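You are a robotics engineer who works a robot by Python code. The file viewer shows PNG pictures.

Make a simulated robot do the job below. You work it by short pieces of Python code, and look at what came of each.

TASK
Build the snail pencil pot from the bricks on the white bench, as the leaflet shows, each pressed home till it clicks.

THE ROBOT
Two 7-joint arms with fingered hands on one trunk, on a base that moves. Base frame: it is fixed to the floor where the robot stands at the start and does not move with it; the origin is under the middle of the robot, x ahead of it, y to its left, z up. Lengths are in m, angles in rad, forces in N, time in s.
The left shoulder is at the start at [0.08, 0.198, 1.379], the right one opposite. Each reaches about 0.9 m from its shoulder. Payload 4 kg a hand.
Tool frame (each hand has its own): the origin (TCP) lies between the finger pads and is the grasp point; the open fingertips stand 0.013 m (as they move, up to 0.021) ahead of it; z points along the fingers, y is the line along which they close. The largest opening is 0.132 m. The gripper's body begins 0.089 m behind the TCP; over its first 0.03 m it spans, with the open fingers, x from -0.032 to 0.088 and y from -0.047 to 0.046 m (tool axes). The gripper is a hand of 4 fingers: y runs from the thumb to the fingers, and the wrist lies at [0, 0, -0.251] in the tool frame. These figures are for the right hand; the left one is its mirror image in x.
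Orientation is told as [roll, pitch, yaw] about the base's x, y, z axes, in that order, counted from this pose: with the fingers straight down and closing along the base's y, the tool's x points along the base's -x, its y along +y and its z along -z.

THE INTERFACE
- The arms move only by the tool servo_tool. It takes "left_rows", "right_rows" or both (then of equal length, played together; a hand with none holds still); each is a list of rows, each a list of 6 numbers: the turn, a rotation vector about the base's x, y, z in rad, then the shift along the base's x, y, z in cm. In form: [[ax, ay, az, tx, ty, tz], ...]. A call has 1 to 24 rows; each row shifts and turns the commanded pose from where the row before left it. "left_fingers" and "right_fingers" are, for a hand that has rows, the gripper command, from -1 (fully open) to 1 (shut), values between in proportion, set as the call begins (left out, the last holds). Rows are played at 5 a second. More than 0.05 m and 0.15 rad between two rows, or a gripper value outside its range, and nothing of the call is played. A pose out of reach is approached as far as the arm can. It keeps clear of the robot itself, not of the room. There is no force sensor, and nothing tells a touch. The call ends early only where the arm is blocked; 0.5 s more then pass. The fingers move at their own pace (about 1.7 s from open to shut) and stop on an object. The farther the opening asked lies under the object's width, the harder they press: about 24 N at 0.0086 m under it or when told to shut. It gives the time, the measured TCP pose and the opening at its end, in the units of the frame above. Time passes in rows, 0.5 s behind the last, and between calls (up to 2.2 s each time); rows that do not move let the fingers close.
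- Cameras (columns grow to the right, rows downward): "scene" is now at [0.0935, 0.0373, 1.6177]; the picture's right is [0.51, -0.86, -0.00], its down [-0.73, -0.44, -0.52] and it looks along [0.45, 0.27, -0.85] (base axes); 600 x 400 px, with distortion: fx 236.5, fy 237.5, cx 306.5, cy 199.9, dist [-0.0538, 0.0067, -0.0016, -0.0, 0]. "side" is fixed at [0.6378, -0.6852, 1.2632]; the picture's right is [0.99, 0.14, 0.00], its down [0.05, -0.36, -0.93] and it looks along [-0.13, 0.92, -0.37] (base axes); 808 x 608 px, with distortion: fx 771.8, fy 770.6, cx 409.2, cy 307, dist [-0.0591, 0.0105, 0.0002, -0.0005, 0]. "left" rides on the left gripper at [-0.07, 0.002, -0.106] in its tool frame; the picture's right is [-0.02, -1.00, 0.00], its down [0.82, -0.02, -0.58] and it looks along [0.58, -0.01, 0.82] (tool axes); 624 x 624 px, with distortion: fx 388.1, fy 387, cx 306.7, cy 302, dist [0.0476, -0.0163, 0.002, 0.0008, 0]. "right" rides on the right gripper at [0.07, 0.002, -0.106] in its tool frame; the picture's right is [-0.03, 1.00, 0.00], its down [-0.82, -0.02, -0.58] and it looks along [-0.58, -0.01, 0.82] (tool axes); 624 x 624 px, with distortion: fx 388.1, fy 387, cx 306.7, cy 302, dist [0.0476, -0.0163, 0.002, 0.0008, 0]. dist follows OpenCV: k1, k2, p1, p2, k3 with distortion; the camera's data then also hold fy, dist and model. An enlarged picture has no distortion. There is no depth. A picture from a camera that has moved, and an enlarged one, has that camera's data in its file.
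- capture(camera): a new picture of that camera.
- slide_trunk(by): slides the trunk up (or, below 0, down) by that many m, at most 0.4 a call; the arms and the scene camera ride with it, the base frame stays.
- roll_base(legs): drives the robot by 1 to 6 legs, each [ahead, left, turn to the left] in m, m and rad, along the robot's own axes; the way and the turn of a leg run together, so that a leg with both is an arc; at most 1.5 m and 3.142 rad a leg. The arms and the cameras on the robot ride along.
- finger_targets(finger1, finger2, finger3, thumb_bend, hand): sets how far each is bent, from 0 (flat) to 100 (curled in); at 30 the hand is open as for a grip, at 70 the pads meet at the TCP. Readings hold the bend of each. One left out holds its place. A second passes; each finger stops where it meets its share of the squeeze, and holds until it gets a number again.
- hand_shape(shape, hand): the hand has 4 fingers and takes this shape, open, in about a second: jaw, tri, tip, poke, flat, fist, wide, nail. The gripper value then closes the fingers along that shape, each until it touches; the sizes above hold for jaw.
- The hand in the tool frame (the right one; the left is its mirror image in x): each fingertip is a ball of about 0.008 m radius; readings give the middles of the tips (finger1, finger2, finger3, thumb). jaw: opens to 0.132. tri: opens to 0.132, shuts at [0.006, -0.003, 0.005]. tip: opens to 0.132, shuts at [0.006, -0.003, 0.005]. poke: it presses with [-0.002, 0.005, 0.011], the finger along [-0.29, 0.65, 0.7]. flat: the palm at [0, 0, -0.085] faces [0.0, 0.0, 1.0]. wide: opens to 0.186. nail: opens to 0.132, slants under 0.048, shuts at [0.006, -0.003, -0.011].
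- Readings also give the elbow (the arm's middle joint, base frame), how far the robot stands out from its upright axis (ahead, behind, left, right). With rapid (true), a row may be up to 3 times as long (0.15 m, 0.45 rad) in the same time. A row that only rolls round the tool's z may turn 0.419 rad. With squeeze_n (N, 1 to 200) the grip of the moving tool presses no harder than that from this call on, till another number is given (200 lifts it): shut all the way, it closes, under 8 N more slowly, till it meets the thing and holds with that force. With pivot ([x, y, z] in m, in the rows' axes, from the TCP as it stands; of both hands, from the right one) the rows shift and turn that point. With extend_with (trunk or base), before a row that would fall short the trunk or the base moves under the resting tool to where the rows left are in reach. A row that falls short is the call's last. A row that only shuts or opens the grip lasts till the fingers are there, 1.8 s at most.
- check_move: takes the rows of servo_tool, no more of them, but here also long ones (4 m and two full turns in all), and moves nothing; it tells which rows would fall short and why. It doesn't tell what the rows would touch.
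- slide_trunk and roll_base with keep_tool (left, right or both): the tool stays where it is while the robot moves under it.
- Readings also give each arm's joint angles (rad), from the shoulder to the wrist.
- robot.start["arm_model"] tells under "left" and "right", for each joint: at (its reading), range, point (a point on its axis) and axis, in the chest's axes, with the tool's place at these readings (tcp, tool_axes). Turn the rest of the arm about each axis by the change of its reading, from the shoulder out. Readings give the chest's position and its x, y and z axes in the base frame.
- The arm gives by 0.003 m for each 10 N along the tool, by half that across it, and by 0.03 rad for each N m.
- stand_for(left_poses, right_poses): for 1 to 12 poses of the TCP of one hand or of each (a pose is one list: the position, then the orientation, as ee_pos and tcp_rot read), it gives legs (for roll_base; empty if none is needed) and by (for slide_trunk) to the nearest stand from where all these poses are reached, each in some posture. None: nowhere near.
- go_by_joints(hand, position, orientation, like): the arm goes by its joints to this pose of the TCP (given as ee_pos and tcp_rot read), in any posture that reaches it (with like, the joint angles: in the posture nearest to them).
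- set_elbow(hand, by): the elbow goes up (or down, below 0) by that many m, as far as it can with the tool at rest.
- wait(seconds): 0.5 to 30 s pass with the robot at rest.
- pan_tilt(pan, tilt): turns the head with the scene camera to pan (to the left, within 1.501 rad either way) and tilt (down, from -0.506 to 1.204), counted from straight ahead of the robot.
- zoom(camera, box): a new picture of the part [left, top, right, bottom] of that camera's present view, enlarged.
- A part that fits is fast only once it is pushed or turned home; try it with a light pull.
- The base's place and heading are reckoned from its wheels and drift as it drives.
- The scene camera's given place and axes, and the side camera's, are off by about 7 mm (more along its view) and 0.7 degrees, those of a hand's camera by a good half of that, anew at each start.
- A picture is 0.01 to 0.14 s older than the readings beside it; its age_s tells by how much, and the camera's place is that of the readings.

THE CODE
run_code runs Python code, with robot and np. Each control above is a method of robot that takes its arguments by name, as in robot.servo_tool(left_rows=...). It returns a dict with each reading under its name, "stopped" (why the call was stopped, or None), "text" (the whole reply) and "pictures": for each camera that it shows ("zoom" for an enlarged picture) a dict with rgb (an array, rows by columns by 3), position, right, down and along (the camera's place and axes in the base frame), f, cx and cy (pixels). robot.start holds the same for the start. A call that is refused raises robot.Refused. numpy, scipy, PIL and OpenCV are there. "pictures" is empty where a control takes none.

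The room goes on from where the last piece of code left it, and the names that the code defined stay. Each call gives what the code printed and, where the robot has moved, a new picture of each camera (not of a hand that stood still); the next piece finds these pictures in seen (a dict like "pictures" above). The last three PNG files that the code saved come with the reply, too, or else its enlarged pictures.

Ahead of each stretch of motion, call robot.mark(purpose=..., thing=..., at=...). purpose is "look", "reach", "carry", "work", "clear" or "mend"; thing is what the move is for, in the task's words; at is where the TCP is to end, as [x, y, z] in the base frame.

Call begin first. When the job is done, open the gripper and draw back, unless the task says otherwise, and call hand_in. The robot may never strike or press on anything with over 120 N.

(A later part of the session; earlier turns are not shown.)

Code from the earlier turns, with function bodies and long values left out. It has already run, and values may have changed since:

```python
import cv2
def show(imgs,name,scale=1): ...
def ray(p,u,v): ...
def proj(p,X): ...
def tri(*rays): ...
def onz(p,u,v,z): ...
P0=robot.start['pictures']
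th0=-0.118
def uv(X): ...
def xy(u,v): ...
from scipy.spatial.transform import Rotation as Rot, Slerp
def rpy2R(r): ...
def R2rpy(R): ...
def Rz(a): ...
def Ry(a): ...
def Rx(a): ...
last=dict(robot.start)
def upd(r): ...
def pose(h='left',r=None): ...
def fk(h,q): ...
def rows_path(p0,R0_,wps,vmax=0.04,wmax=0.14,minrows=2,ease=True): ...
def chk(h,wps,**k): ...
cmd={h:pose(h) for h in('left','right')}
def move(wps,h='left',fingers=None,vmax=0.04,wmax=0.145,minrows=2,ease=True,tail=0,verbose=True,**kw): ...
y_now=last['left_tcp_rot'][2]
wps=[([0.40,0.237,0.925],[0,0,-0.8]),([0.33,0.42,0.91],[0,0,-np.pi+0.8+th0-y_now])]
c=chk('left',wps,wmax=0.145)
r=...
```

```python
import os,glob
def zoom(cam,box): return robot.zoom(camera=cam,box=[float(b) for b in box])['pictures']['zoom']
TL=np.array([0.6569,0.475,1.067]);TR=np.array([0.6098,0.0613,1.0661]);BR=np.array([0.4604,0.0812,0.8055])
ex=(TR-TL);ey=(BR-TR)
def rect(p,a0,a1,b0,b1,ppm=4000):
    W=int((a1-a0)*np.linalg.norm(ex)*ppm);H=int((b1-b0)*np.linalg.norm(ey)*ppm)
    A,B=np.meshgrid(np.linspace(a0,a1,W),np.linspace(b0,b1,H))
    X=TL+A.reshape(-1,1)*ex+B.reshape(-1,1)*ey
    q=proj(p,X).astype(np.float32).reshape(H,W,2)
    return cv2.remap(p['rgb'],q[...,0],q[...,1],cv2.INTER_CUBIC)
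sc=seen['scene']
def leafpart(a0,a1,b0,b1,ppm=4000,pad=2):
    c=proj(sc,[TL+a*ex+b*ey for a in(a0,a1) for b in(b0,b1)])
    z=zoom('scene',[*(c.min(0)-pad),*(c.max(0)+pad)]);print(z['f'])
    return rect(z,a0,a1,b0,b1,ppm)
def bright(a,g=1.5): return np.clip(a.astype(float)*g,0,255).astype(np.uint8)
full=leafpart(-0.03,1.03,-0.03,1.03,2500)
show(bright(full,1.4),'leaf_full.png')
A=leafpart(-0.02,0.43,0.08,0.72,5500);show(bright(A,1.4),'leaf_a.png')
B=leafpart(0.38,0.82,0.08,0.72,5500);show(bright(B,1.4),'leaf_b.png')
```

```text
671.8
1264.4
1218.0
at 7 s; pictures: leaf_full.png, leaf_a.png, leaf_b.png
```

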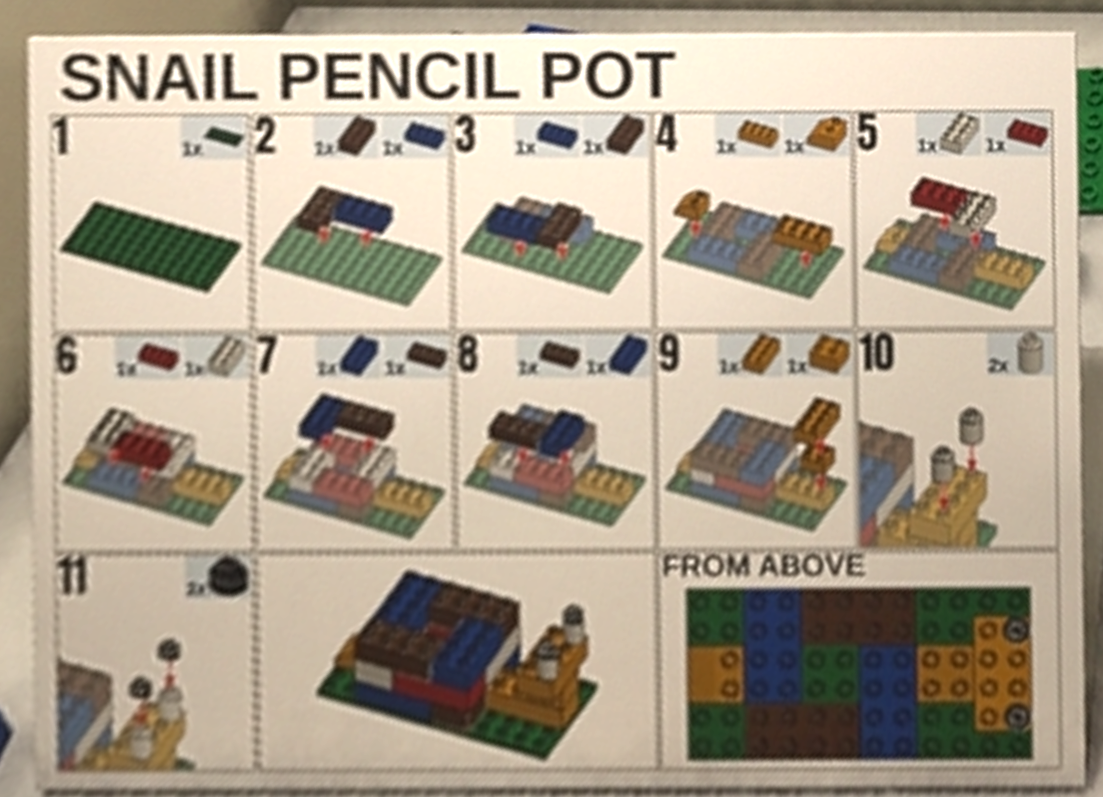

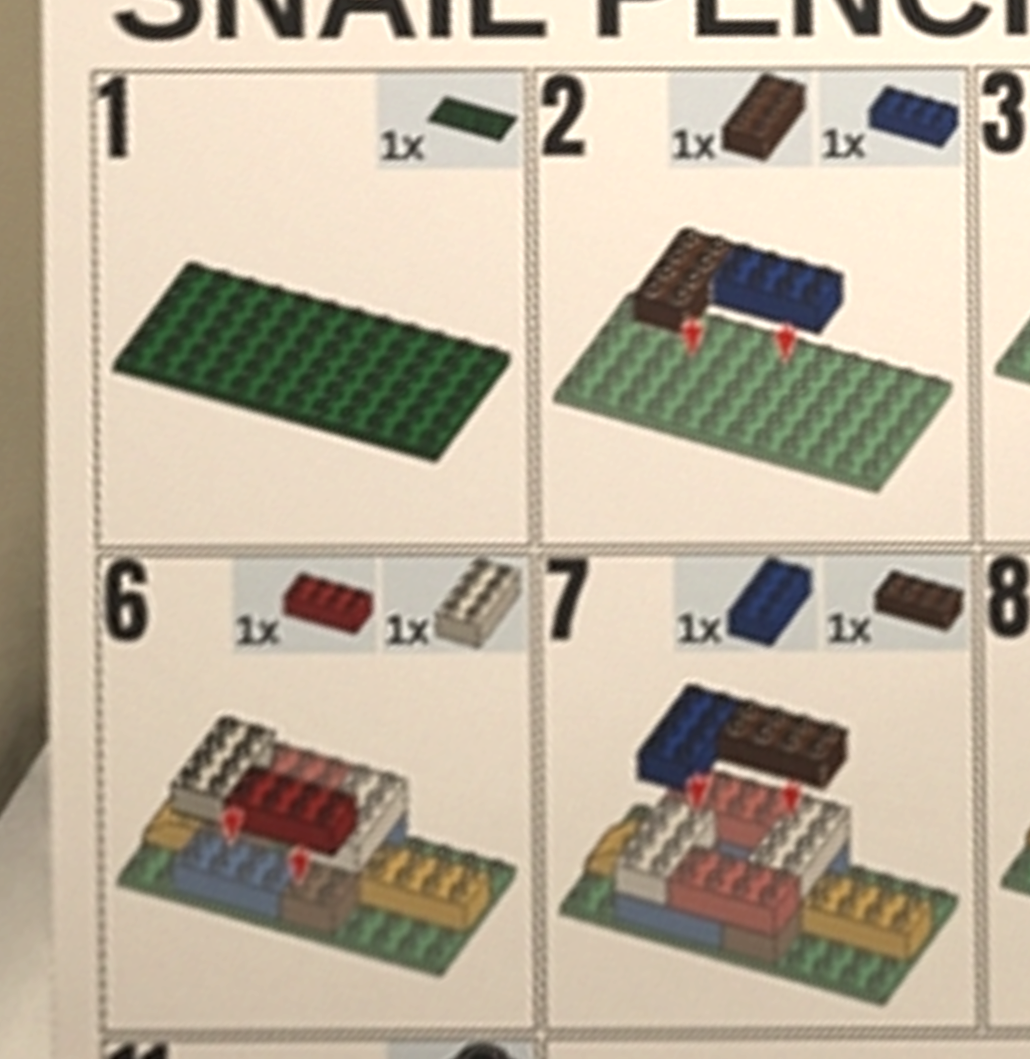

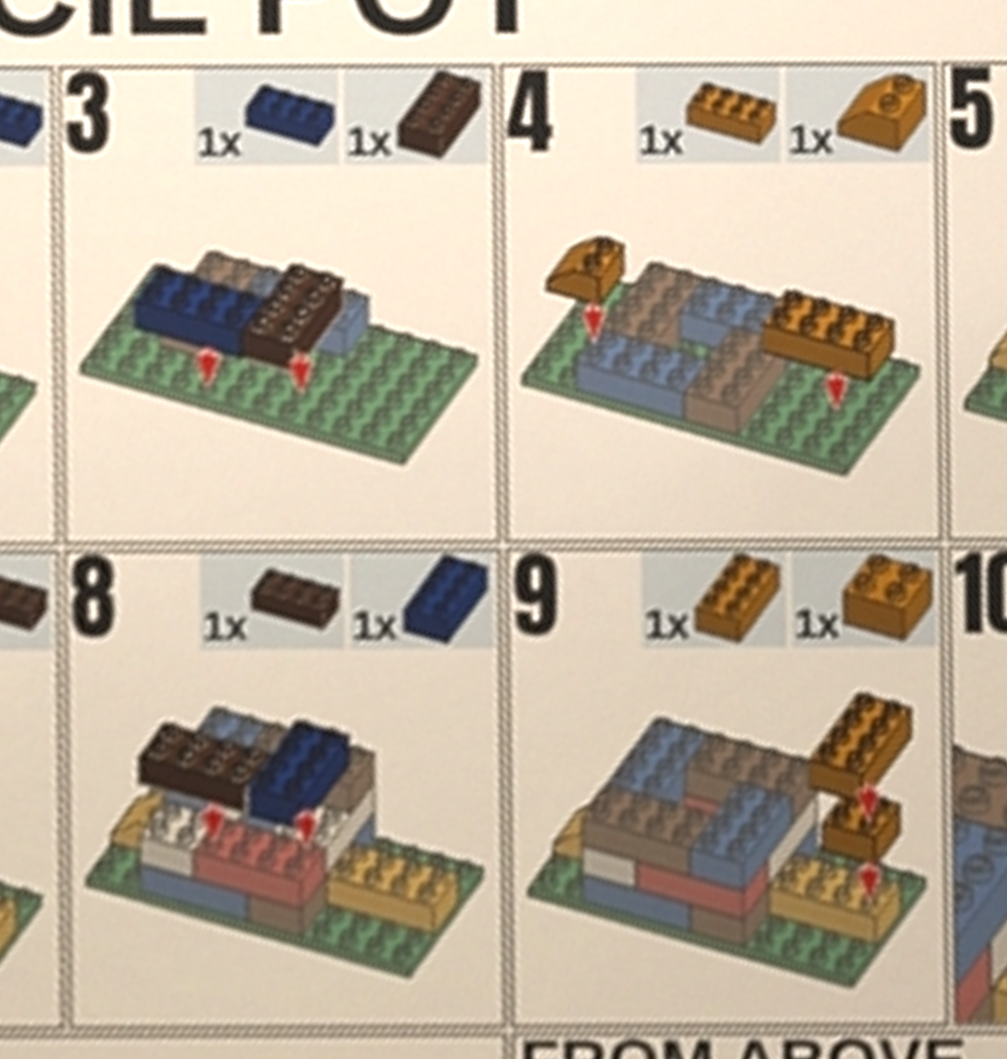

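```python
C=leafpart(0.58,1.01,0.08,1.0,4500);show(bright(C,1.4),'leaf_c.png')
z=zoom('left',[120,390,420,560]);show(bright(z['rgb'][::-1,::-1],1.6),'leaf_d.png',1.6)
z=zoom('left',[125,395,285,530]);show(bright(z['rgb'][::-1,::-1],1.8),'leaf_e.png',1.4)
```

```text
983.9
at 7 s; pictures: leaf_c.png, leaf_d.png, leaf_e.png
```

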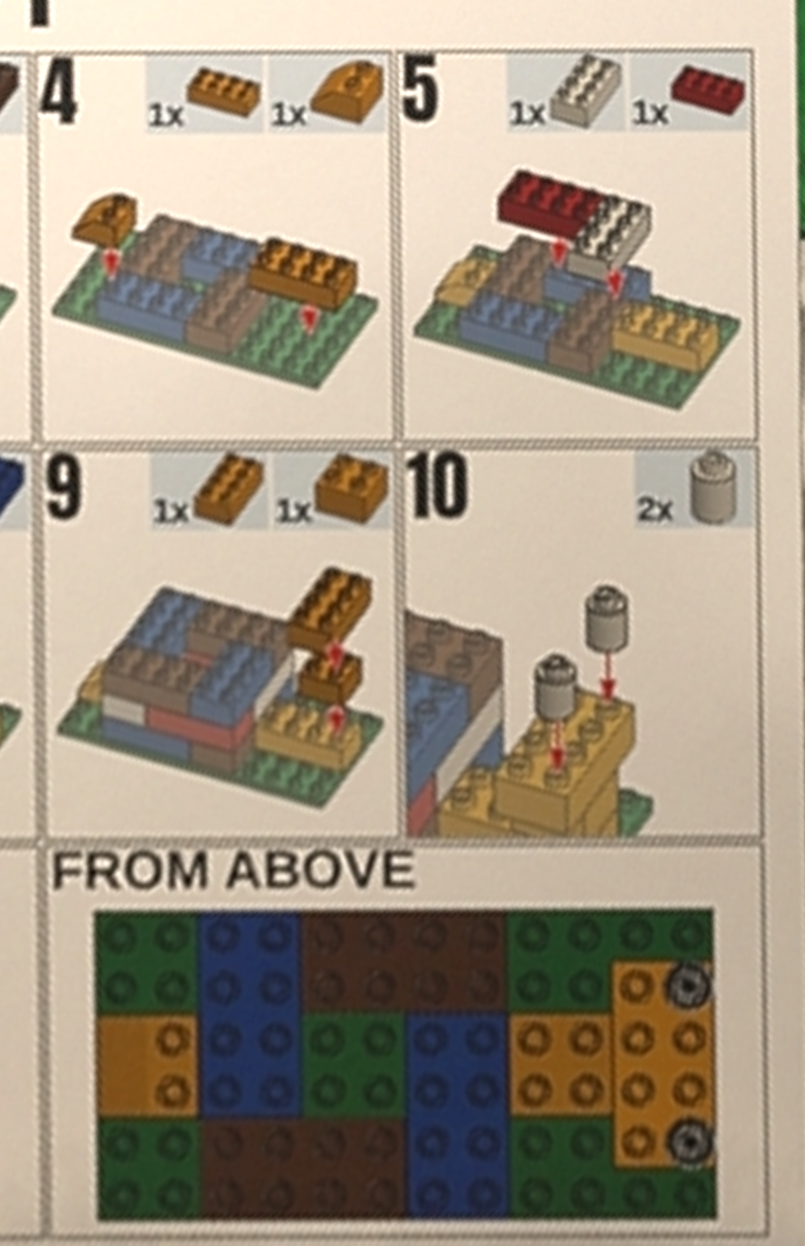

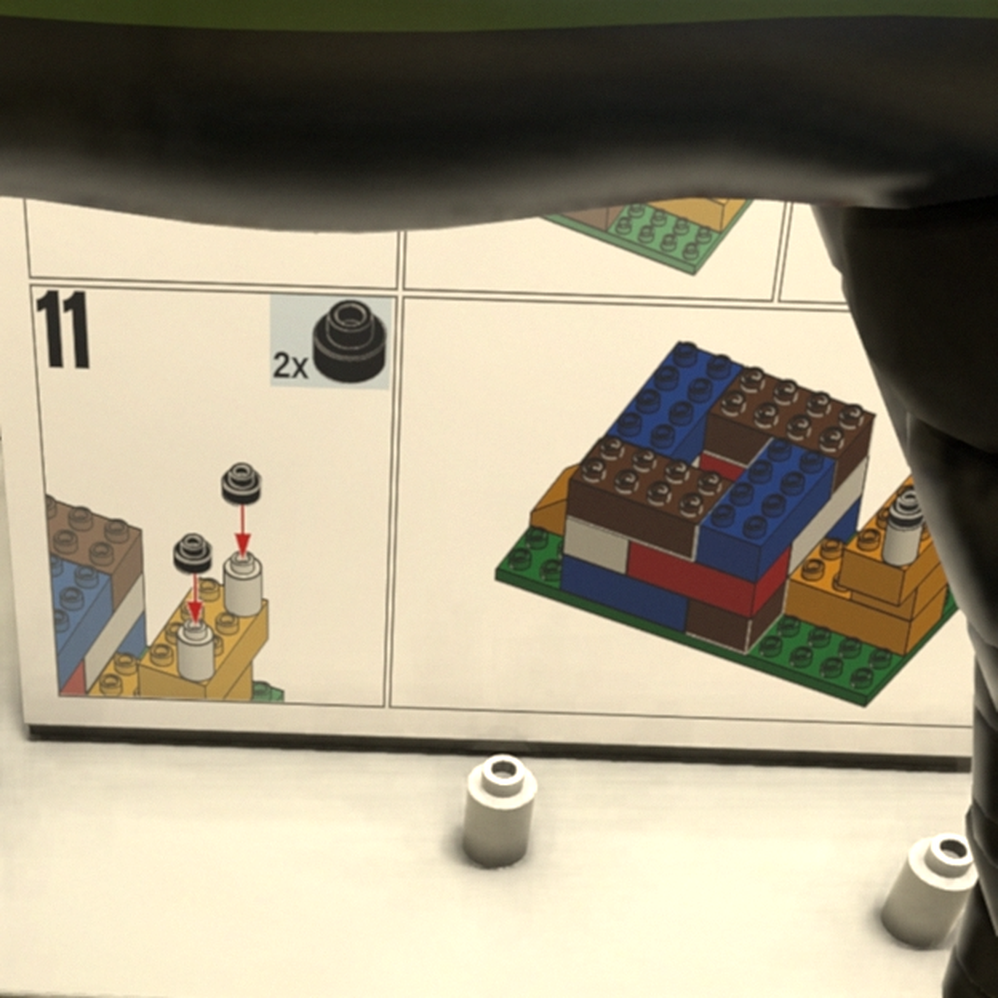

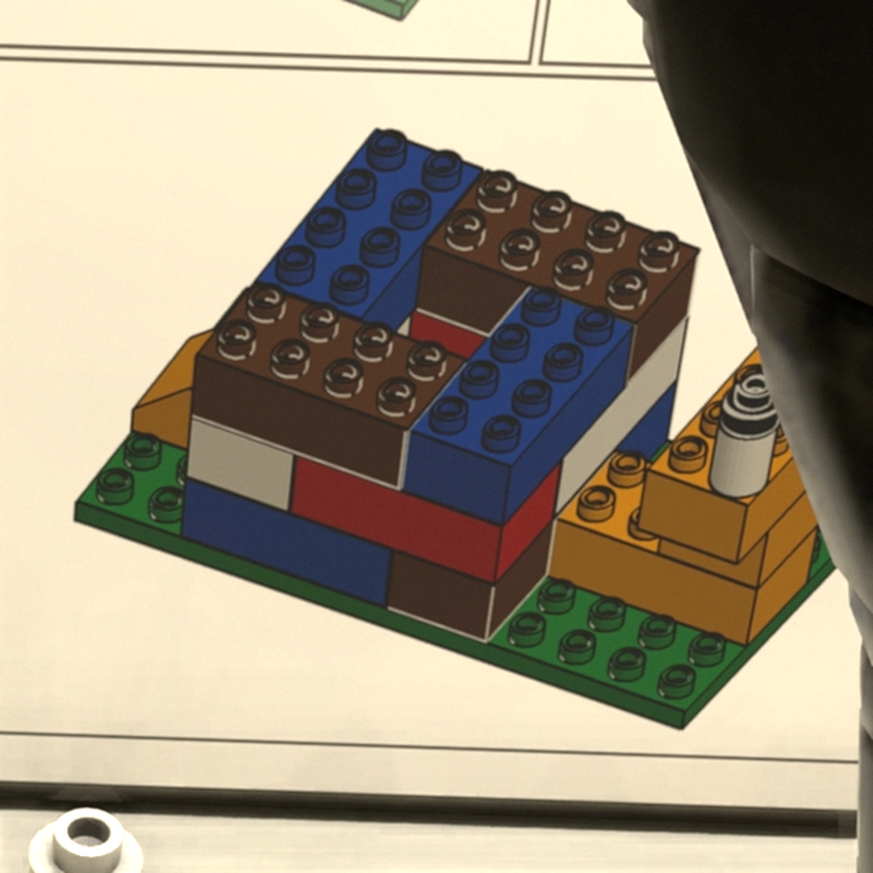

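```python
sd=seen['side'];lf1=seen['left'];sc=seen['scene']
za=zoom('side',[640,0,808,330]);show(bright(za['rgb'],2),'a.png')
zb=zoom('scene',[225,0,425,135]);show(bright(zb['rgb'],1.8),'b.png')
zc=zoom('scene',[240,240,400,380]);show(bright(zc['rgb'],1.8),'c.png',1.5)
```

```text
at 7 s; pictures: a.png, b.png, c.png
```

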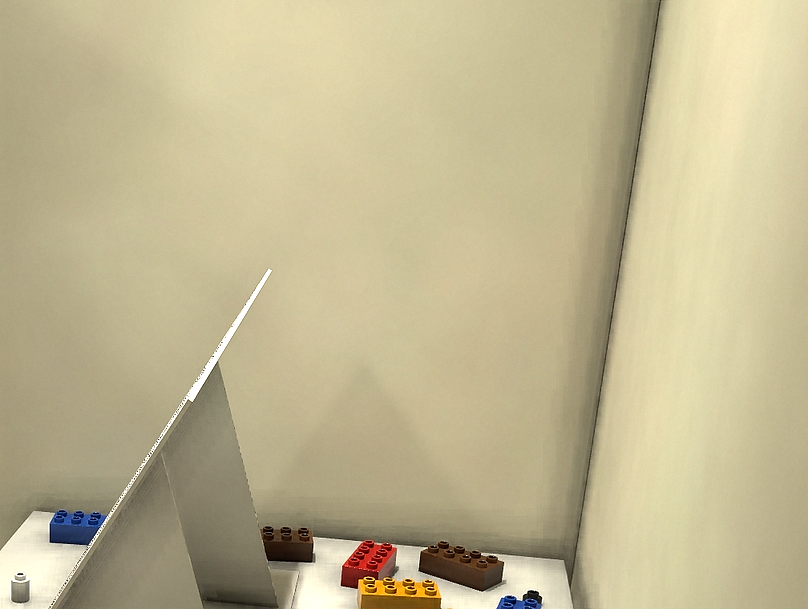

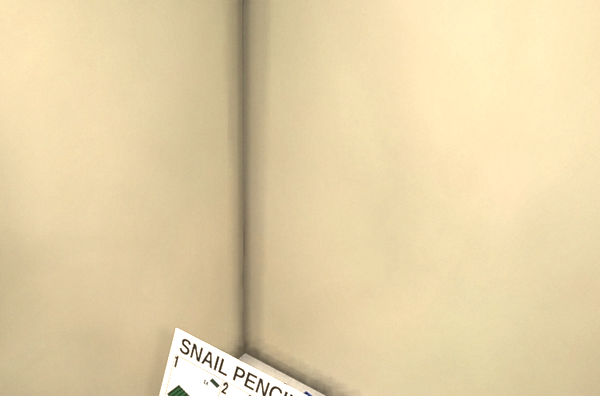

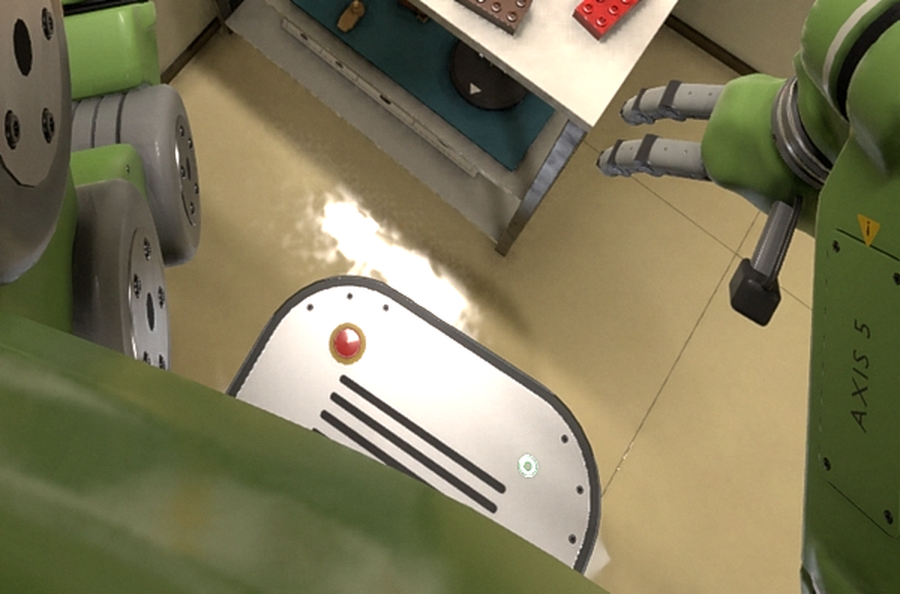

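```python
print({k:v for k,v in za.items() if k!='rgb'})
def hline(p,px):
    o,d=ray(p,*px);return o[:2],d[:2]/np.linalg.norm(d[:2])
def inter(l1,l2):
    t=np.linalg.solve(np.stack([l1[1],-l2[1]],1),l2[0]-l1[0]);return l1[0]+t[0]*l1[1]
g=cv2.GaussianBlur(za['rgb'].astype(np.float32).mean(2),(0,0),1.0)
pa=[]
for y in (100,300,450,520):
    x0=int(661-(661-575)*y/570);x=x0-8+np.argmin(g[y,x0-8:x0+9]);pa.append((x,y))
g=zb['rgb'].astype(np.float32).mean(2)
pb=[(235+np.argmin(g[y-10:y+10,235:256].mean(0)),y) for y in (100,200,260,320)]
print(pa,pb)
for a,b in zip(pa,pb): w=inter(hline(za,a),hline(zb,b));print('wall corner',w,uv(w))
b=inter(hline(za,(564.5,560)),hline(zb,(247,354)));print('bench corner',b,uv(b))
print('leaf TL',uv(inter(hline(za,(270,269)),hline(zb,(176,328)))))
# base outline
for px in [(345,275),(400,290),(480,345),(560,400),(600,480),(228,390),(270,315)]:
    print(px,[onz(zc,px[0]/1.5,px[1]/1.5,z)[:2] for z in(0.2,0.26,0.3)])
print('button',tri(ray(zc,346/1.5,343/1.5),ray(P0['left'],355,202)),tri(ray(zc,528/1.5,466/1.5),ray(P0['left'],467,206)))
print('leg',uv(onz(zc,500/1.5,254/1.5,0)),uv(onz(zc,508/1.5,255/1.5,0)))
z=zoom('left',[0,0,220,120]);show(bright(z['rgb'],2.5),'a.png',1.3);zl=z
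z=zoom('side',[190,20,400,290]);show(bright(z['rgb'],2),'b.png',1.3);zh=z
z=zoom('side',[0,0,260,380]);show(bright(z['rgb'],2),'c.png',1.3);zr=z
```

```text
{'position': array([ 0.6378, -0.6852,  1.2632]), 'right': array([0.9907, 0.1359, 0.    ]), 'down': array([ 0.05  , -0.3643, -0.93  ]), 'along': array([-0.1264,  0.9213, -0.3677]), 'f': 1387.7, 'cx': 50.9, 'cy': 567.0, 'age_s': 0.114}
[(np.int64(644), 100), (np.int64(613), 300), (np.int64(590), 450), (np.int64(580), 520)] [(np.int64(243), 100), (np.int64(243), 200), (np.int64(243), 260), (np.int64(243), 320)]
wall corner [0.9528 0.5538] [0.5203 0.6214]
wall corner [0.9519 0.5538] [0.5194 0.6212]
wall corner [0.9513 0.5538] [0.5188 0.6212]
wall corner [0.9519 0.5546] [0.5193 0.6221]
bench corner [0.9396 0.5388] [0.5089 0.6049]
leaf TL [0.238 0.514]
(345, 275) [array([0.2012, 0.1775]), array([0.1966, 0.1716]), array([0.1936, 0.1676])]
(400, 290) [array([0.2235, 0.1039]), array([0.218 , 0.1011]), array([0.2143, 0.0992])]
(480, 345) [array([ 0.2208, -0.0197]), array([ 0.2154, -0.0173]), array([ 0.2118, -0.0157])]
(560, 400) [array([ 0.2181, -0.137 ]), array([ 0.2129, -0.1295]), array([ 0.2093, -0.1246])]
(600, 480) [array([ 0.1664, -0.2162]), array([ 0.1633, -0.2054]), array([ 0.1612, -0.1982])]
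(228, 390) [array([0.0098, 0.2345]), array([0.0134, 0.2261]), array([0.0157, 0.2206])]
(270, 315) [array([0.1088, 0.2373]), array([0.1082, 0.2289]), array([0.1077, 0.2232])]
button (array([0.1345, 0.1237, 0.2431]), [0.0068, 0.0068]) (array([ 0.1353, -0.1307,  0.2547]), [0.0048, 0.0048])
leg [0.0025 0.0069] [ 0.0089 -0.0038]
at 7 s; pictures: a.png, b.png, c.png
```

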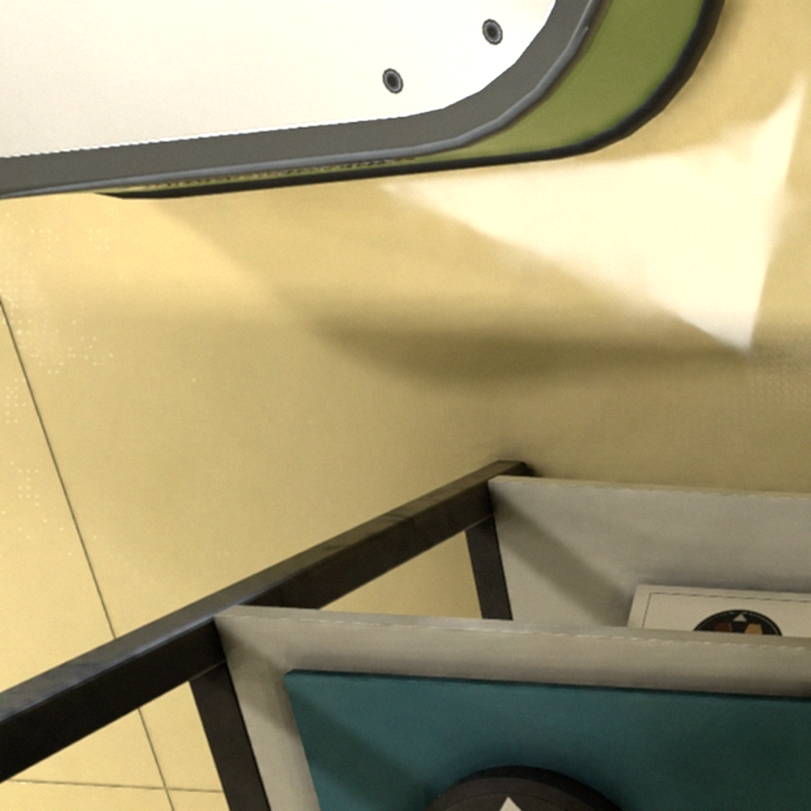

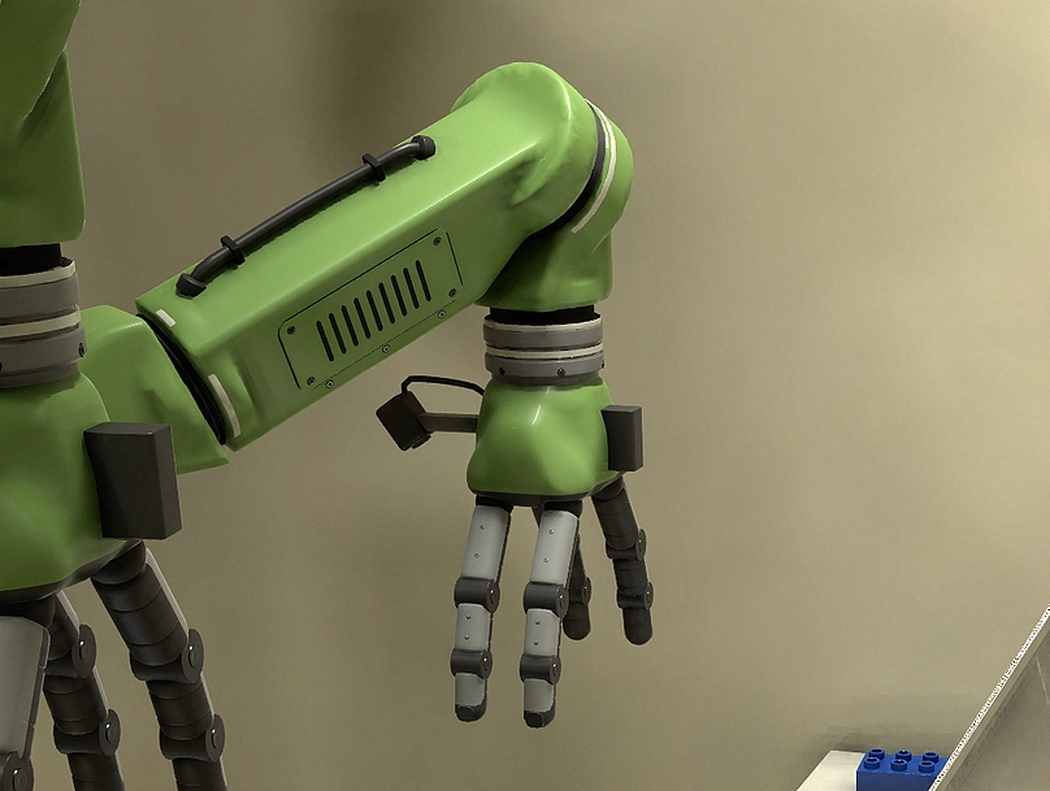

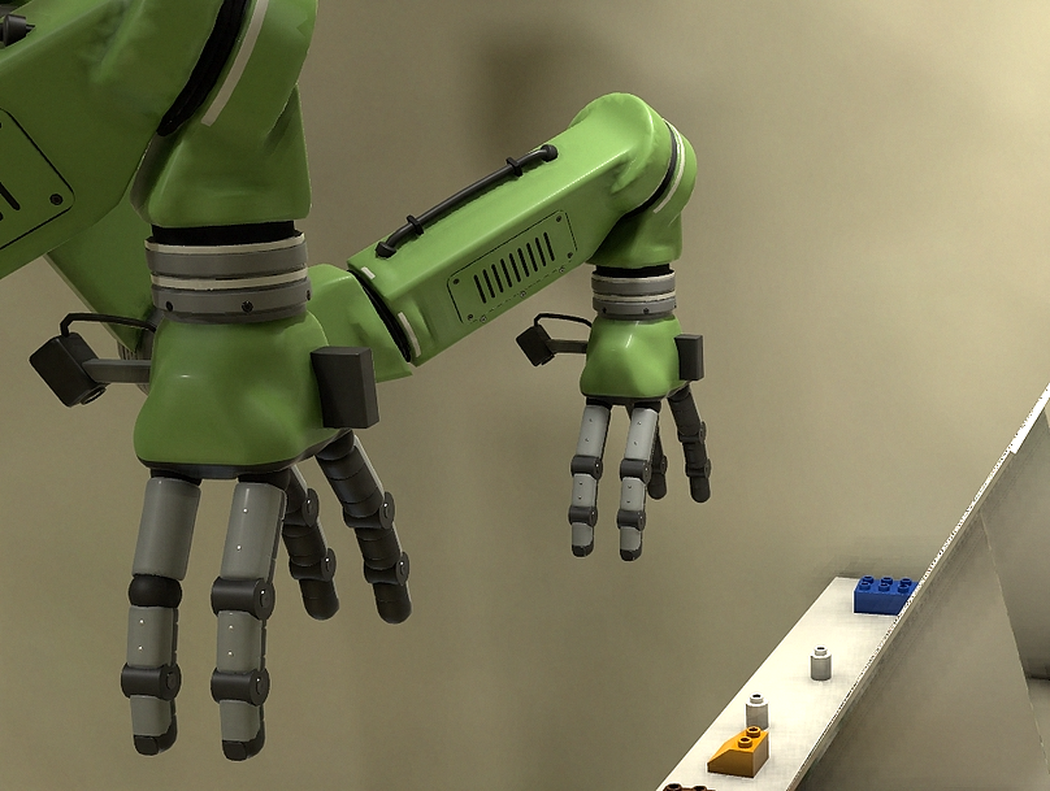

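```python
lib=r'''
import numpy as np, cv2
from scipy.spatial.transform import Rotation as Rot
from scipy.optimize import least_squares
from scipy.ndimage import map_coordinates
G=dict(p=0.016,H=0.0192,gap=0.0001,ro=0.0047,ri=0.0032,sh=0.0045,PH=0.0064,rr=0.0079)
def T4(R=None,t=None):
    T=np.eye(4)
    if R is not None:T[:3,:3]=R
    if t is not None:T[:3,3]=t
    return T
def Tz(x,y,z,yaw=0): return T4(Rot.from_rotvec([0,0,yaw]).as_matrix(),[x,y,z])
def app(T,P): return np.asarray(P)@T[:3,:3].T+T[:3,3]
inv=np.linalg.inv
def yawof(T): return float(np.arctan2(T[1,0],T[0,0]))
def circ(c,r,n):
    a=(np.arange(n)+0.5)*2*np.pi/n
    return np.c_[c[0]+r*np.cos(a),c[1]+r*np.sin(a),np.full(n,c[2])],np.c_[-np.sin(a),np.cos(a),0*a]
def seg(a,b,step=0.0012):
    a=np.array(a,float);b=np.array(b,float);L=np.linalg.norm(b-a);n=max(2,int(L/step))
    s=(np.arange(n)+0.5)/n
    P=a+s[:,None]*(b-a);k=(s*L>0.0007)&((1-s)*L>0.0007)
    return P[k],np.tile((b-a)/L,(k.sum(),1))
def part(kind,n=24):
    """origin: middle of the underside. returns samples P,tangents D,type K, boxes, cylinders. K:0 stud outer top,1 inner,2 stud foot,3 top edge,4 vertical,5 bottom edge"""
    g=G;p=g['p'];E=[];boxes=[];cyl=[]
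    def add(e,k):E.append((e[0],e[1],np.full(len(e[0]),k)))
    if kind in('round','eye'):
        H=g['H'] if kind=='round' else g['PH']
        add(circ((0,0,H),g['rr'],48),3);add(circ((0,0,0),g['rr'],48),5);cyl.append((0,0,g['rr'],0,H));studs=[(0,0)];n=36
    else:
        nx,ny,H={'2x4':(4,2,g['H']),'2x2':(2,2,g['H']),'slope':(2,2,g['H']),'plate':(12,6,g['PH'])}[kind]
        a=nx*p/2-g['gap'];b=ny*p/2-g['gap']
        studs=[((i-(nx-1)/2)*p,(j-(ny-1)/2)*p) for i in range(nx) for j in range(ny)]
        C=[(-a,-b),(a,-b),(a,b),(-a,b)]
        if kind=='slope':
            studs=[s for s in studs if s[0]>0];h0=g.get('sl',0.0064)
            Ct=[(0,-b),(a,-b),(a,b),(0,b)]
            for i in range(4):
                add(seg((*Ct[i],H),(*Ct[(i+1)%4],H)),3);add(seg((*C[i],0),(*C[(i+1)%4],0)),5)
                add(seg((*C[i],0),(*C[i],H if C[i][0]>0 else h0)),4)
            for s in(-b,b):add(seg((0,s,H),(-a,s,h0)),3)
            add(seg((-a,-b,h0),(-a,b,h0)),3)
            boxes.append(((0,-b,0),(a,b,H)))
            for k in range(6):
                x=-a+k*a/6;boxes.append(((x,-b,0),(0,b,h0+(H-h0)*k/6)))
        else:
            for i in range(4):
                add(seg((*C[i],H),(*C[(i+1)%4],H)),3);add(seg((*C[i],0),(*C[(i+1)%4],0)),5);add(seg((*C[i],0),(*C[i],H)),4)
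            boxes.append(((-a,-b,0),(a,b,H)))
    for s in studs:
        add(circ((*s,H+g['sh']),g['ro'],n),0);add(circ((*s,H+g['sh']),g['ri'],n*2//3),1);add(circ((*s,H),g['ro'],n),2)
        cyl.append((*s,g['ro'],H,H+g['sh']))
    return dict(P=np.concatenate([e[0] for e in E]),D=np.concatenate([e[1] for e in E]),K=np.concatenate([e[2] for e in E]),boxes=boxes,cyl=np.array(cyl),H=H,studs=np.array(studs))
def occluded(Pw,cam,items,caps=(),margin=0.0):
    occ=np.zeros(len(Pw),bool)
    for m,T in items:
        Ti=inv(T);P=app(Ti,Pw);c=app(Ti,cam);d=c-P;d/=np.linalg.norm(d,axis=1)[:,None];P=P+d*0.0004
        d=np.where(abs(d)<1e-9,1e-9,d)
        for lo,hi in m['boxes']:
            t1=(np.array(lo)+5e-5-margin-P)/d;t2=(np.array(hi)-5e-5+margin-P)/d
            occ|=(np.maximum(np.minimum(t1,t2).max(1),0)<np.maximum(t1,t2).min(1))
        C=m['cyl']
        t1=(C[None,:,3]-P[:,2:3])/d[:,2:3];t2=(C[None,:,4]-5e-5+margin-P[:,2:3])/d[:,2:3]
        ta=np.maximum(np.minimum(t1,t2),0);tb=np.maximum(t1,t2)
        ox=P[:,0:1]-C[None,:,0];oy=P[:,1:2]-C[None,:,1]
        ts=np.clip(-(ox*d[:,0:1]+oy*d[:,1:2])/(d[:,0:1]**2+d[:,1:2]**2),ta,np.maximum(ta,tb))
        occ|=((tb>ta)&(np.hypot(ox+ts*d[:,0:1],oy+ts*d[:,1:2])<C[None,:,2]-5e-5+margin)).any(1)
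    for c,r in caps:
        d=cam-Pw;L=np.linalg.norm(d,axis=1);d=d/L[:,None];t=np.clip(((c-Pw)*d).sum(1),0,L)
        occ|=np.linalg.norm(Pw+t[:,None]*d-c,axis=1)<r
    return occ
def proj(p,X):
    X=np.atleast_2d(X).astype(float)-p['position']
    c=np.stack([X@p['right'],X@p['down'],X@p['along']],1)
    z=np.maximum(c[:,2],1e-4);x=c[:,0]/z;y=c[:,1]/z
    fy=p.get('fy',p['f'])
    if p.get('dist') is not None:
        k1,k2,p1,p2,k3=p['dist'];r2=np.minimum(x*x+y*y,4);rad=1+k1*r2+k2*r2**2+k3*r2**3
        x,y=x*rad+2*p1*x*y+p2*(r2+2*x*x), y*rad+p1*(r2+2*y*y)+2*p2*x*y
    return np.stack([p['f']*x+p['cx'],fy*y+p['cy']],1)
def grads(p,sig):
    key=('g',round(sig,2))
    if key not in p:
        I=np.sqrt(p['rgb'].astype(np.float32)+6)
        I=cv2.GaussianBlur(I,(0,0),sig)
        p[key]=(cv2.Sobel(I,cv2.CV_32F,1,0)/8*sig,cv2.Sobel(I,cv2.CV_32F,0,1)/8*sig)
    return p[key]
def samp(A,q):
    sh=q.shape[:-1];q=q.reshape(-1,2).astype(np.float32);n=len(q);W=1024;pad=(-n)%W
    q=np.concatenate([q,np.zeros((pad,2),np.float32)]).reshape(-1,W,2)
    return cv2.remap(A,q[...,0],q[...,1],cv2.INTER_LINEAR,borderMode=cv2.BORDER_CONSTANT).reshape(-1,A.shape[2])[:n].reshape(*sh,-1)
def gmag(p,q,nrm,sig):
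    gx,gy=grads(p,sig);a=samp(gx,q);b=samp(gy,q)
    gn=np.linalg.norm(a*nrm[...,0:1]+b*nrm[...,1:2],axis=-1);gt=np.linalg.norm(-a*nrm[...,1:2]+b*nrm[...,0:1],axis=-1)
    return np.maximum(gn-0.7*gt,0)
def visible(p,items,T,others=(),caps=(),kinds=None):
    """items: [(model,Tlocal)] rigid group at pose T"""
    P=np.concatenate([app(L,m['P']) for m,L in items]);D=np.concatenate([m['D']@L[:3,:3].T for m,L in items]);K=np.concatenate([m['K'] for m,L in items])
    Pw=app(T,P);q=proj(p,Pw);h,w=p['rgb'].shape[:2]
    k=(q[:,0]>4)&(q[:,0]<w-5)&(q[:,1]>4)&(q[:,1]<h-5)
    if kinds is not None:k&=np.isin(K,kinds)
    P,D,K,Pw=P[k],D[k],K[k],Pw[k]
    if len(P)==0:return P,D,K
    o=occluded(Pw,p['position'],[(m,T@L) for m,L in items],caps)
    if len(others):o|=occluded(Pw,p['position'],others,margin=0.0008)
    return P[~o],D[~o],K[~o]
def normals(p,T,P,D):
    q=proj(p,app(T,P));t=proj(p,app(T,P+D*1e-4))-q;t/=np.linalg.norm(t,axis=1)[:,None]+1e-12
    return q,np.c_[-t[:,1],t[:,0]]
def ppmm(p,T): return p['f']/max(0.05,float((T[:3,3]-p['position'])@p['along']))/1000
def coarse(p,items,T,rng=0.006,step=0.0007,yaws=(0,),zs=(0,),others=(),caps=(),kinds=(0,1,3),nmax=500,ax=None):
    P,D,K=visible(p,items,T,others,caps,kinds)
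    i=np.random.RandomState(0).permutation(len(P))[:nmax];P,D=P[i],D[i]
    sig=max(0.8,0.45*ppmm(p,T));best=(-1,None)
    if np.isscalar(rng):rng=(rng,rng)
    gx=np.arange(-rng[0],rng[0]+1e-9,step);gy=np.arange(-rng[1],rng[1]+1e-9,step);S=np.array([(a,b) for a in gx for b in gy])
    for yw in yaws:
      for z in zs:
        T1=T@Tz(0,0,z,yw);q,n=normals(p,T1,P,D);Pw=app(T1,P)
        off=S[:,0:1]*T[:3,0]+S[:,1:2]*T[:3,1]
        Q=proj(p,(Pw[None]+off[:,None]).reshape(-1,3)).reshape(len(S),-1,2)
        sc=np.sqrt(gmag(p,Q,n[None],sig)).mean(1);j=sc.argmax()
        if sc[j]>best[0]:
            T2=T1.copy();T2[:3,3]+=off[j];best=(sc[j],T2,np.median(sc))
    return best[1],round(float(best[0]/best[2]),2)
def dT(x): return T4(Rot.from_rotvec(x[3:6]).as_matrix(),x[:3])
def matches(p,items,T,win,others=(),caps=(),kinds=None,thr=0.06):
    P,D,K=visible(p,items,T,others,caps,kinds)
    if len(P)==0:return None
    s=ppmm(p,T);q,n=normals(p,T,P,D);w=max(1.5,win*s);sig=max(0.8,0.12*s)
    t=np.linspace(-w,w,21);g=gmag(p,q[:,None]+t[None,:,None]*n[:,None],n[:,None],sig)
    pk=(g[:,1:-1]>=g[:,:-2])&(g[:,1:-1]>=g[:,2:]);sc=np.where(pk,g[:,1:-1]*np.exp(-0.5*(t[1:-1]/(0.7*w))**2),0)
    j=sc.argmax(1)+1;r=np.arange(len(j));a,b,c=g[r,j-1],g[r,j],g[r,j+1]
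    d=t[j]+np.clip(0.5*(a-c)/np.minimum(a-2*b+c,-1e-9),-1,1)*(t[1]-t[0])
    ok=(sc.max(1)>thr)
    return dict(p=p,P=P[ok],K=K[ok],q=(q+d[:,None]*n)[ok],n=n[ok],w=np.minimum(b[ok]/0.4,1)**0.5,s=s,tot=len(P))
def refine(pics,items,T,dof=(0,1,2,3,4,5),wins=(1.0,0.7,0.5,0.4,0.35),others=(),caps=(),kinds=None,prior=None):
    if isinstance(pics,dict):pics=[pics]
    dof=list(dof)
    for win in wins:
        M=[m for m in (matches(p,items,T,win,others,caps,kinds) for p in pics) if m is not None and len(m['P'])]
        def res(x):
            y=np.zeros(6);y[dof]=x;T1=T@dT(y)
            return np.concatenate([((proj(m['p'],app(T1,m['P']))-m['q'])*m['n']).sum(1)/m['s']*m['w'] for m in M])
        o=least_squares(res,np.zeros(len(dof)),loss='cauchy',f_scale=0.12,x_scale=np.array([1e-3]*3+[2e-2]*3)[dof],max_nfev=25)
        y=np.zeros(6);y[dof]=o.x;T=T@dT(y)
    r=res(o.x);n=sum(len(m['P']) for m in M)
    return T,dict(n=n,tot=sum(m['tot'] for m in M),med=round(float(np.median(abs(r))),3),M=M)
def overlay(p,groups,gain=1.8,scale=1.5,caps=()):
    I=np.clip(255*(p['rgb']/255.*gain)**0.8,0,255).astype(np.uint8);I=cv2.resize(I,None,fx=scale,fy=scale,interpolation=cv2.INTER_CUBIC)
    cols=[(255,0,255),(0,255,255),(255,255,0)]
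    for gi,(items,T) in enumerate(groups):
        oth=[(m,T2@L) for gj,(it,T2) in enumerate(groups) if gj!=gi for m,L in it]
        P,D,K=visible(p,items,T,oth,caps)
        if len(P)==0:continue
        for u,v in (proj(p,app(T,P))+0.5)*scale-0.5: cv2.circle(I,(int(u*16),int(v*16)),14,cols[gi%3],-1,cv2.LINE_AA,4)
    return I
'''
open('bl.py','w').write(lib);exec(lib)
I4=np.eye(4)
MB=part('2x4');MP=part('plate')
zb1=zoom('left',[415,345,515,455]);zs1=zoom('side',[385,255,465,315])
T=Tz(0.4995,0.5399,0.803,th0)
Tb,s=coarse(zb1,[(MB,I4)],T,rng=0.018,step=0.001,yaws=np.arange(-0.3,0.31,0.03));print(s,Tb[:3,3],yawof(Tb))
Tb,inf=refine(zb1,[(MB,I4)],Tb,dof=(0,1,2,5));print(Tb[:3,3],yawof(Tb),inf['n'],inf['tot'],inf['med'])
show(overlay(zb1,[([(MB,I4)],Tb)]),'a.png')
zp=zoom('side',[570,375,700,500])
c=xy(0.4063,0.1526);T=Tz(c[0],c[1],0.803,th0-np.pi/2)
Tp,s=coarse(zp,[(MP,I4)],T,rng=0.008,step=0.0008,yaws=np.arange(-0.06,0.061,0.01));print(s,Tp[:3,3],yawof(Tp))
Tp,inf=refine(zp,[(MP,I4)],Tp);print(Tp,yawof(Tp),inf['n'],inf['tot'],inf['med'])
show(overlay(zp,[([(MP,I4)],Tp)]),'b.png')
```

```text
3.22 [0.5017 0.5245 0.803 ] -0.05800000000000033
[0.5014 0.5244 0.803 ] -0.055151259724852054 299 677 0.078
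2.97 [0.7844 0.1017 0.803 ] -1.6587963267948964
[[-0.0864  0.9963  0.0022  0.7846]
 [-0.9962 -0.0864 -0.0079  0.1014]
 [-0.0077 -0.0029  1.      0.8034]
 [ 0.      0.      0.      1.    ]] -1.657330447735485 3695 4246 0.118
at 7 s; pictures: a.png, b.png
```

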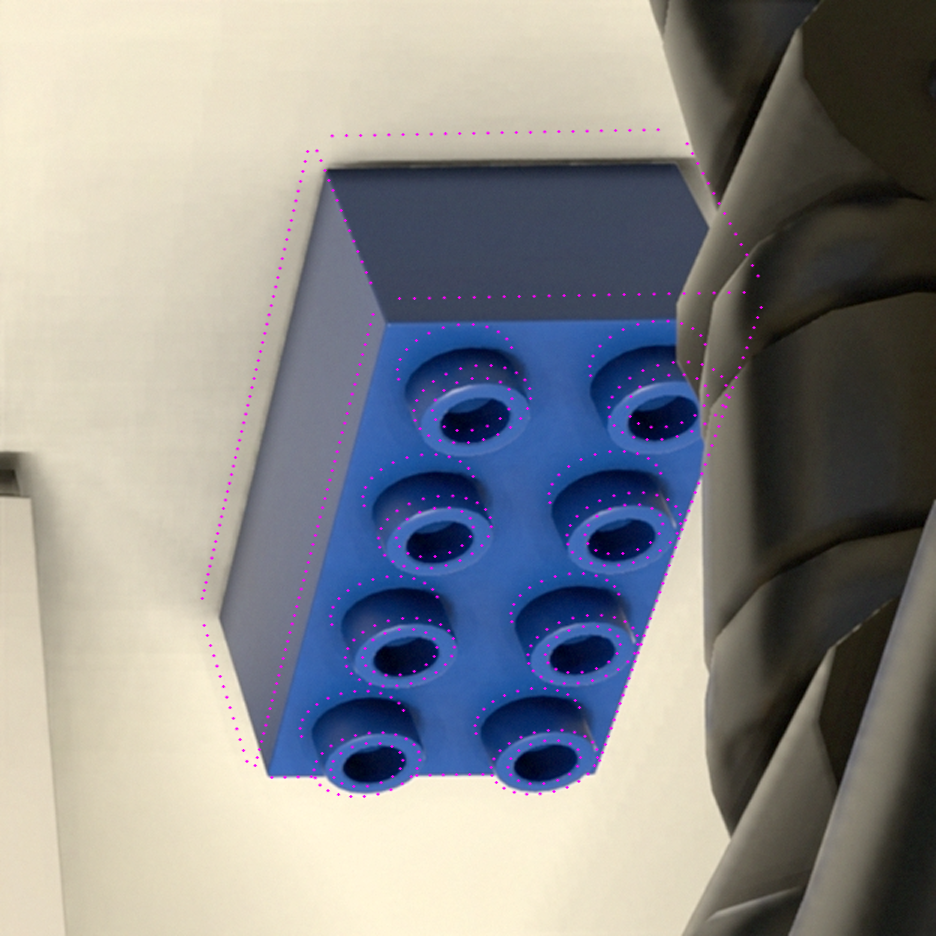

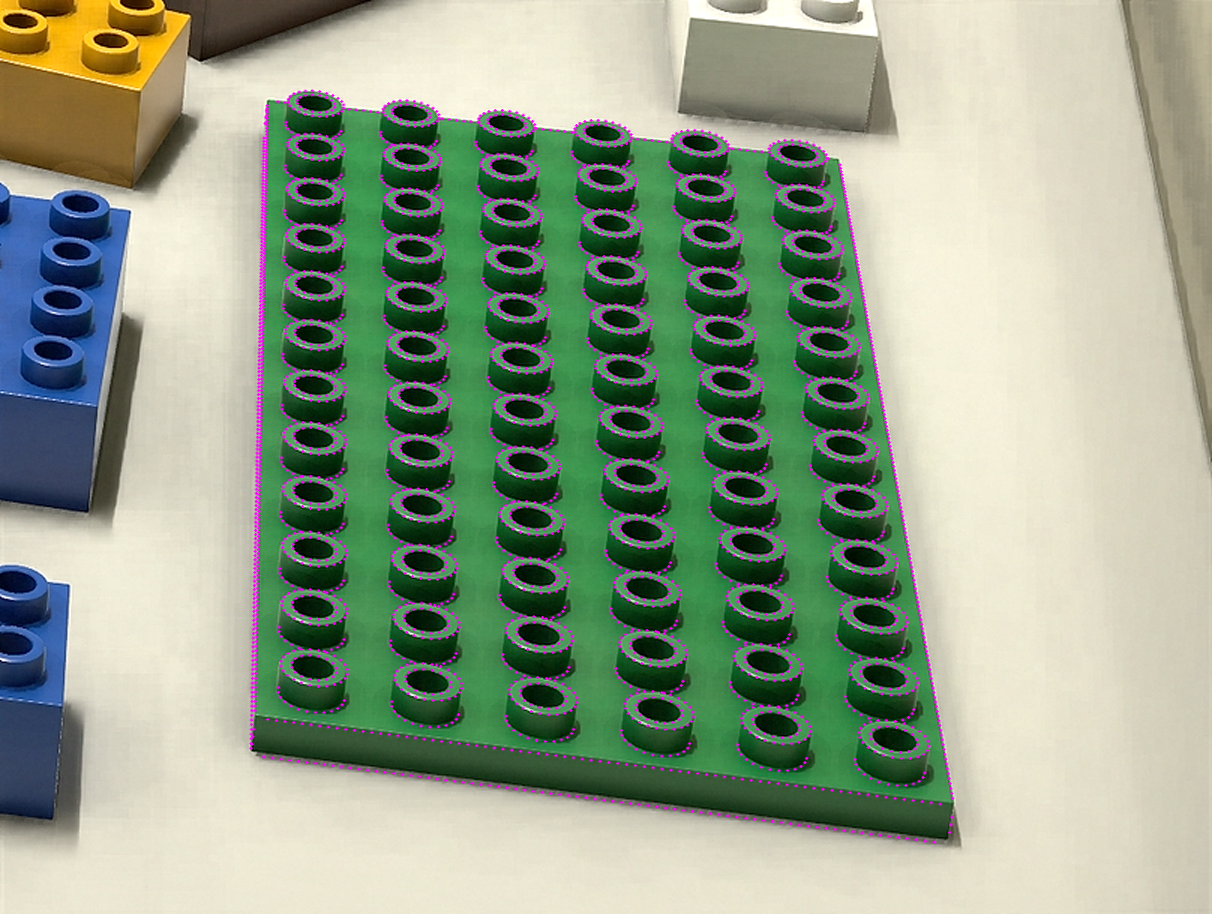

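```python
def coarse_ray(p,items,T,ds,**k):
    # search along the view ray too
    best=None;d=T[:3,3]-p['position'];d/=np.linalg.norm(d)
    for s in ds:
        T1=T.copy();T1[:3,3]+=d*s
        T2,sc=coarse(p,items,T1,**k)
        P,D,K=visible(p,items,T2,k.get('others',()),k.get('caps',()),(0,1,3));q,n=normals(p,T2,P,D)
        v=np.sqrt(gmag(p,q,n,max(0.8,0.3*ppmm(p,T)))).mean()
        if best is None or v>best[0]:best=(v,T2,s,sc)
    return best[1],(round(float(best[0]),3),best[2],best[3])
Tb2,s=coarse_ray(zb1,[(MB,I4)],Tb,np.arange(0,0.031,0.005),rng=0.004,step=0.0005,yaws=np.arange(-0.09,0.091,0.015));print(s,Tb2[:3,3],yawof(Tb2))
Tb2,inf=refine(zb1,[(MB,I4)],Tb2);print(Tb2,yawof(Tb2),inf['n'],inf['tot'],inf['med'])
show(overlay(zb1,[([(MB,I4)],Tb2)]),'a.png')
def fitshape(p,kind,T,names,win=0.5):
    m=part(kind);M=matches(p,[(m,I4)],T,win)
    from scipy.spatial import cKDTree
    idx=cKDTree(m['P']).query(M['P'])[1];J=[]
    for nme in names:
        G[nme]+=1e-7;m2=part(kind);G[nme]-=1e-7;J.append((m2['P']-m['P'])[idx]/1e-7)
    def res(x):
        P=M['P']+sum(a*j for a,j in zip(x[6:],J))
        return ((proj(p,app(T@dT(x[:6]),P))-M['q'])*M['n']).sum(1)/M['s']*M['w']
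    o=least_squares(res,np.zeros(6+len(names)),loss='cauchy',f_scale=0.1,x_scale=[1e-3]*3+[2e-2]*3+[1e-4]*len(names))
    print({n:round((G[n]+a)*1000,2) for n,a in zip(names,o.x[6:])},np.median(abs(res(o.x))));return T@dT(o.x[:6])
Tb3=fitshape(zb1,'2x4',Tb2,['H','gap','ro','ri','sh']);print(Tb3)
Tp3=fitshape(zp,'plate',Tp,['PH','gap','ro','ri','sh']);print(Tp3)
```

```text
(1.011, np.float64(0.015), 2.36) [0.5148 0.5296 0.7935] -0.055151259724852054
[[ 0.9985  0.0542 -0.0031  0.516 ]
 [-0.0543  0.9985 -0.0118  0.5304]
 [ 0.0024  0.012   0.9999  0.7927]
 [ 0.      0.      0.      1.    ]] -0.054284181591288755 597 677 0.077
{'H': np.float64(18.81), 'gap': np.float64(0.24), 'ro': np.float64(4.61), 'ri': np.float64(2.88), 'sh': np.float64(4.22)} 0.04349484464616588
[[ 0.9986  0.0521  0.0022  0.5127]
 [-0.052   0.9986 -0.0081  0.529 ]
 [-0.0026  0.0079  1.      0.7957]
 [ 0.      0.      0.      1.    ]]
{'PH': np.float64(7.13), 'gap': np.float64(0.26), 'ro': np.float64(4.58), 'ri': np.float64(2.91), 'sh': np.float64(4.18)} 0.048420721174855956
[[-0.0865  0.9963  0.0023  0.7841]
 [-0.9962 -0.0865 -0.0063  0.0991]
 [-0.0061 -0.0029  1.      0.8043]
 [ 0.      0.      0.      1.    ]]
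at 7 s; pictures: a.png
```

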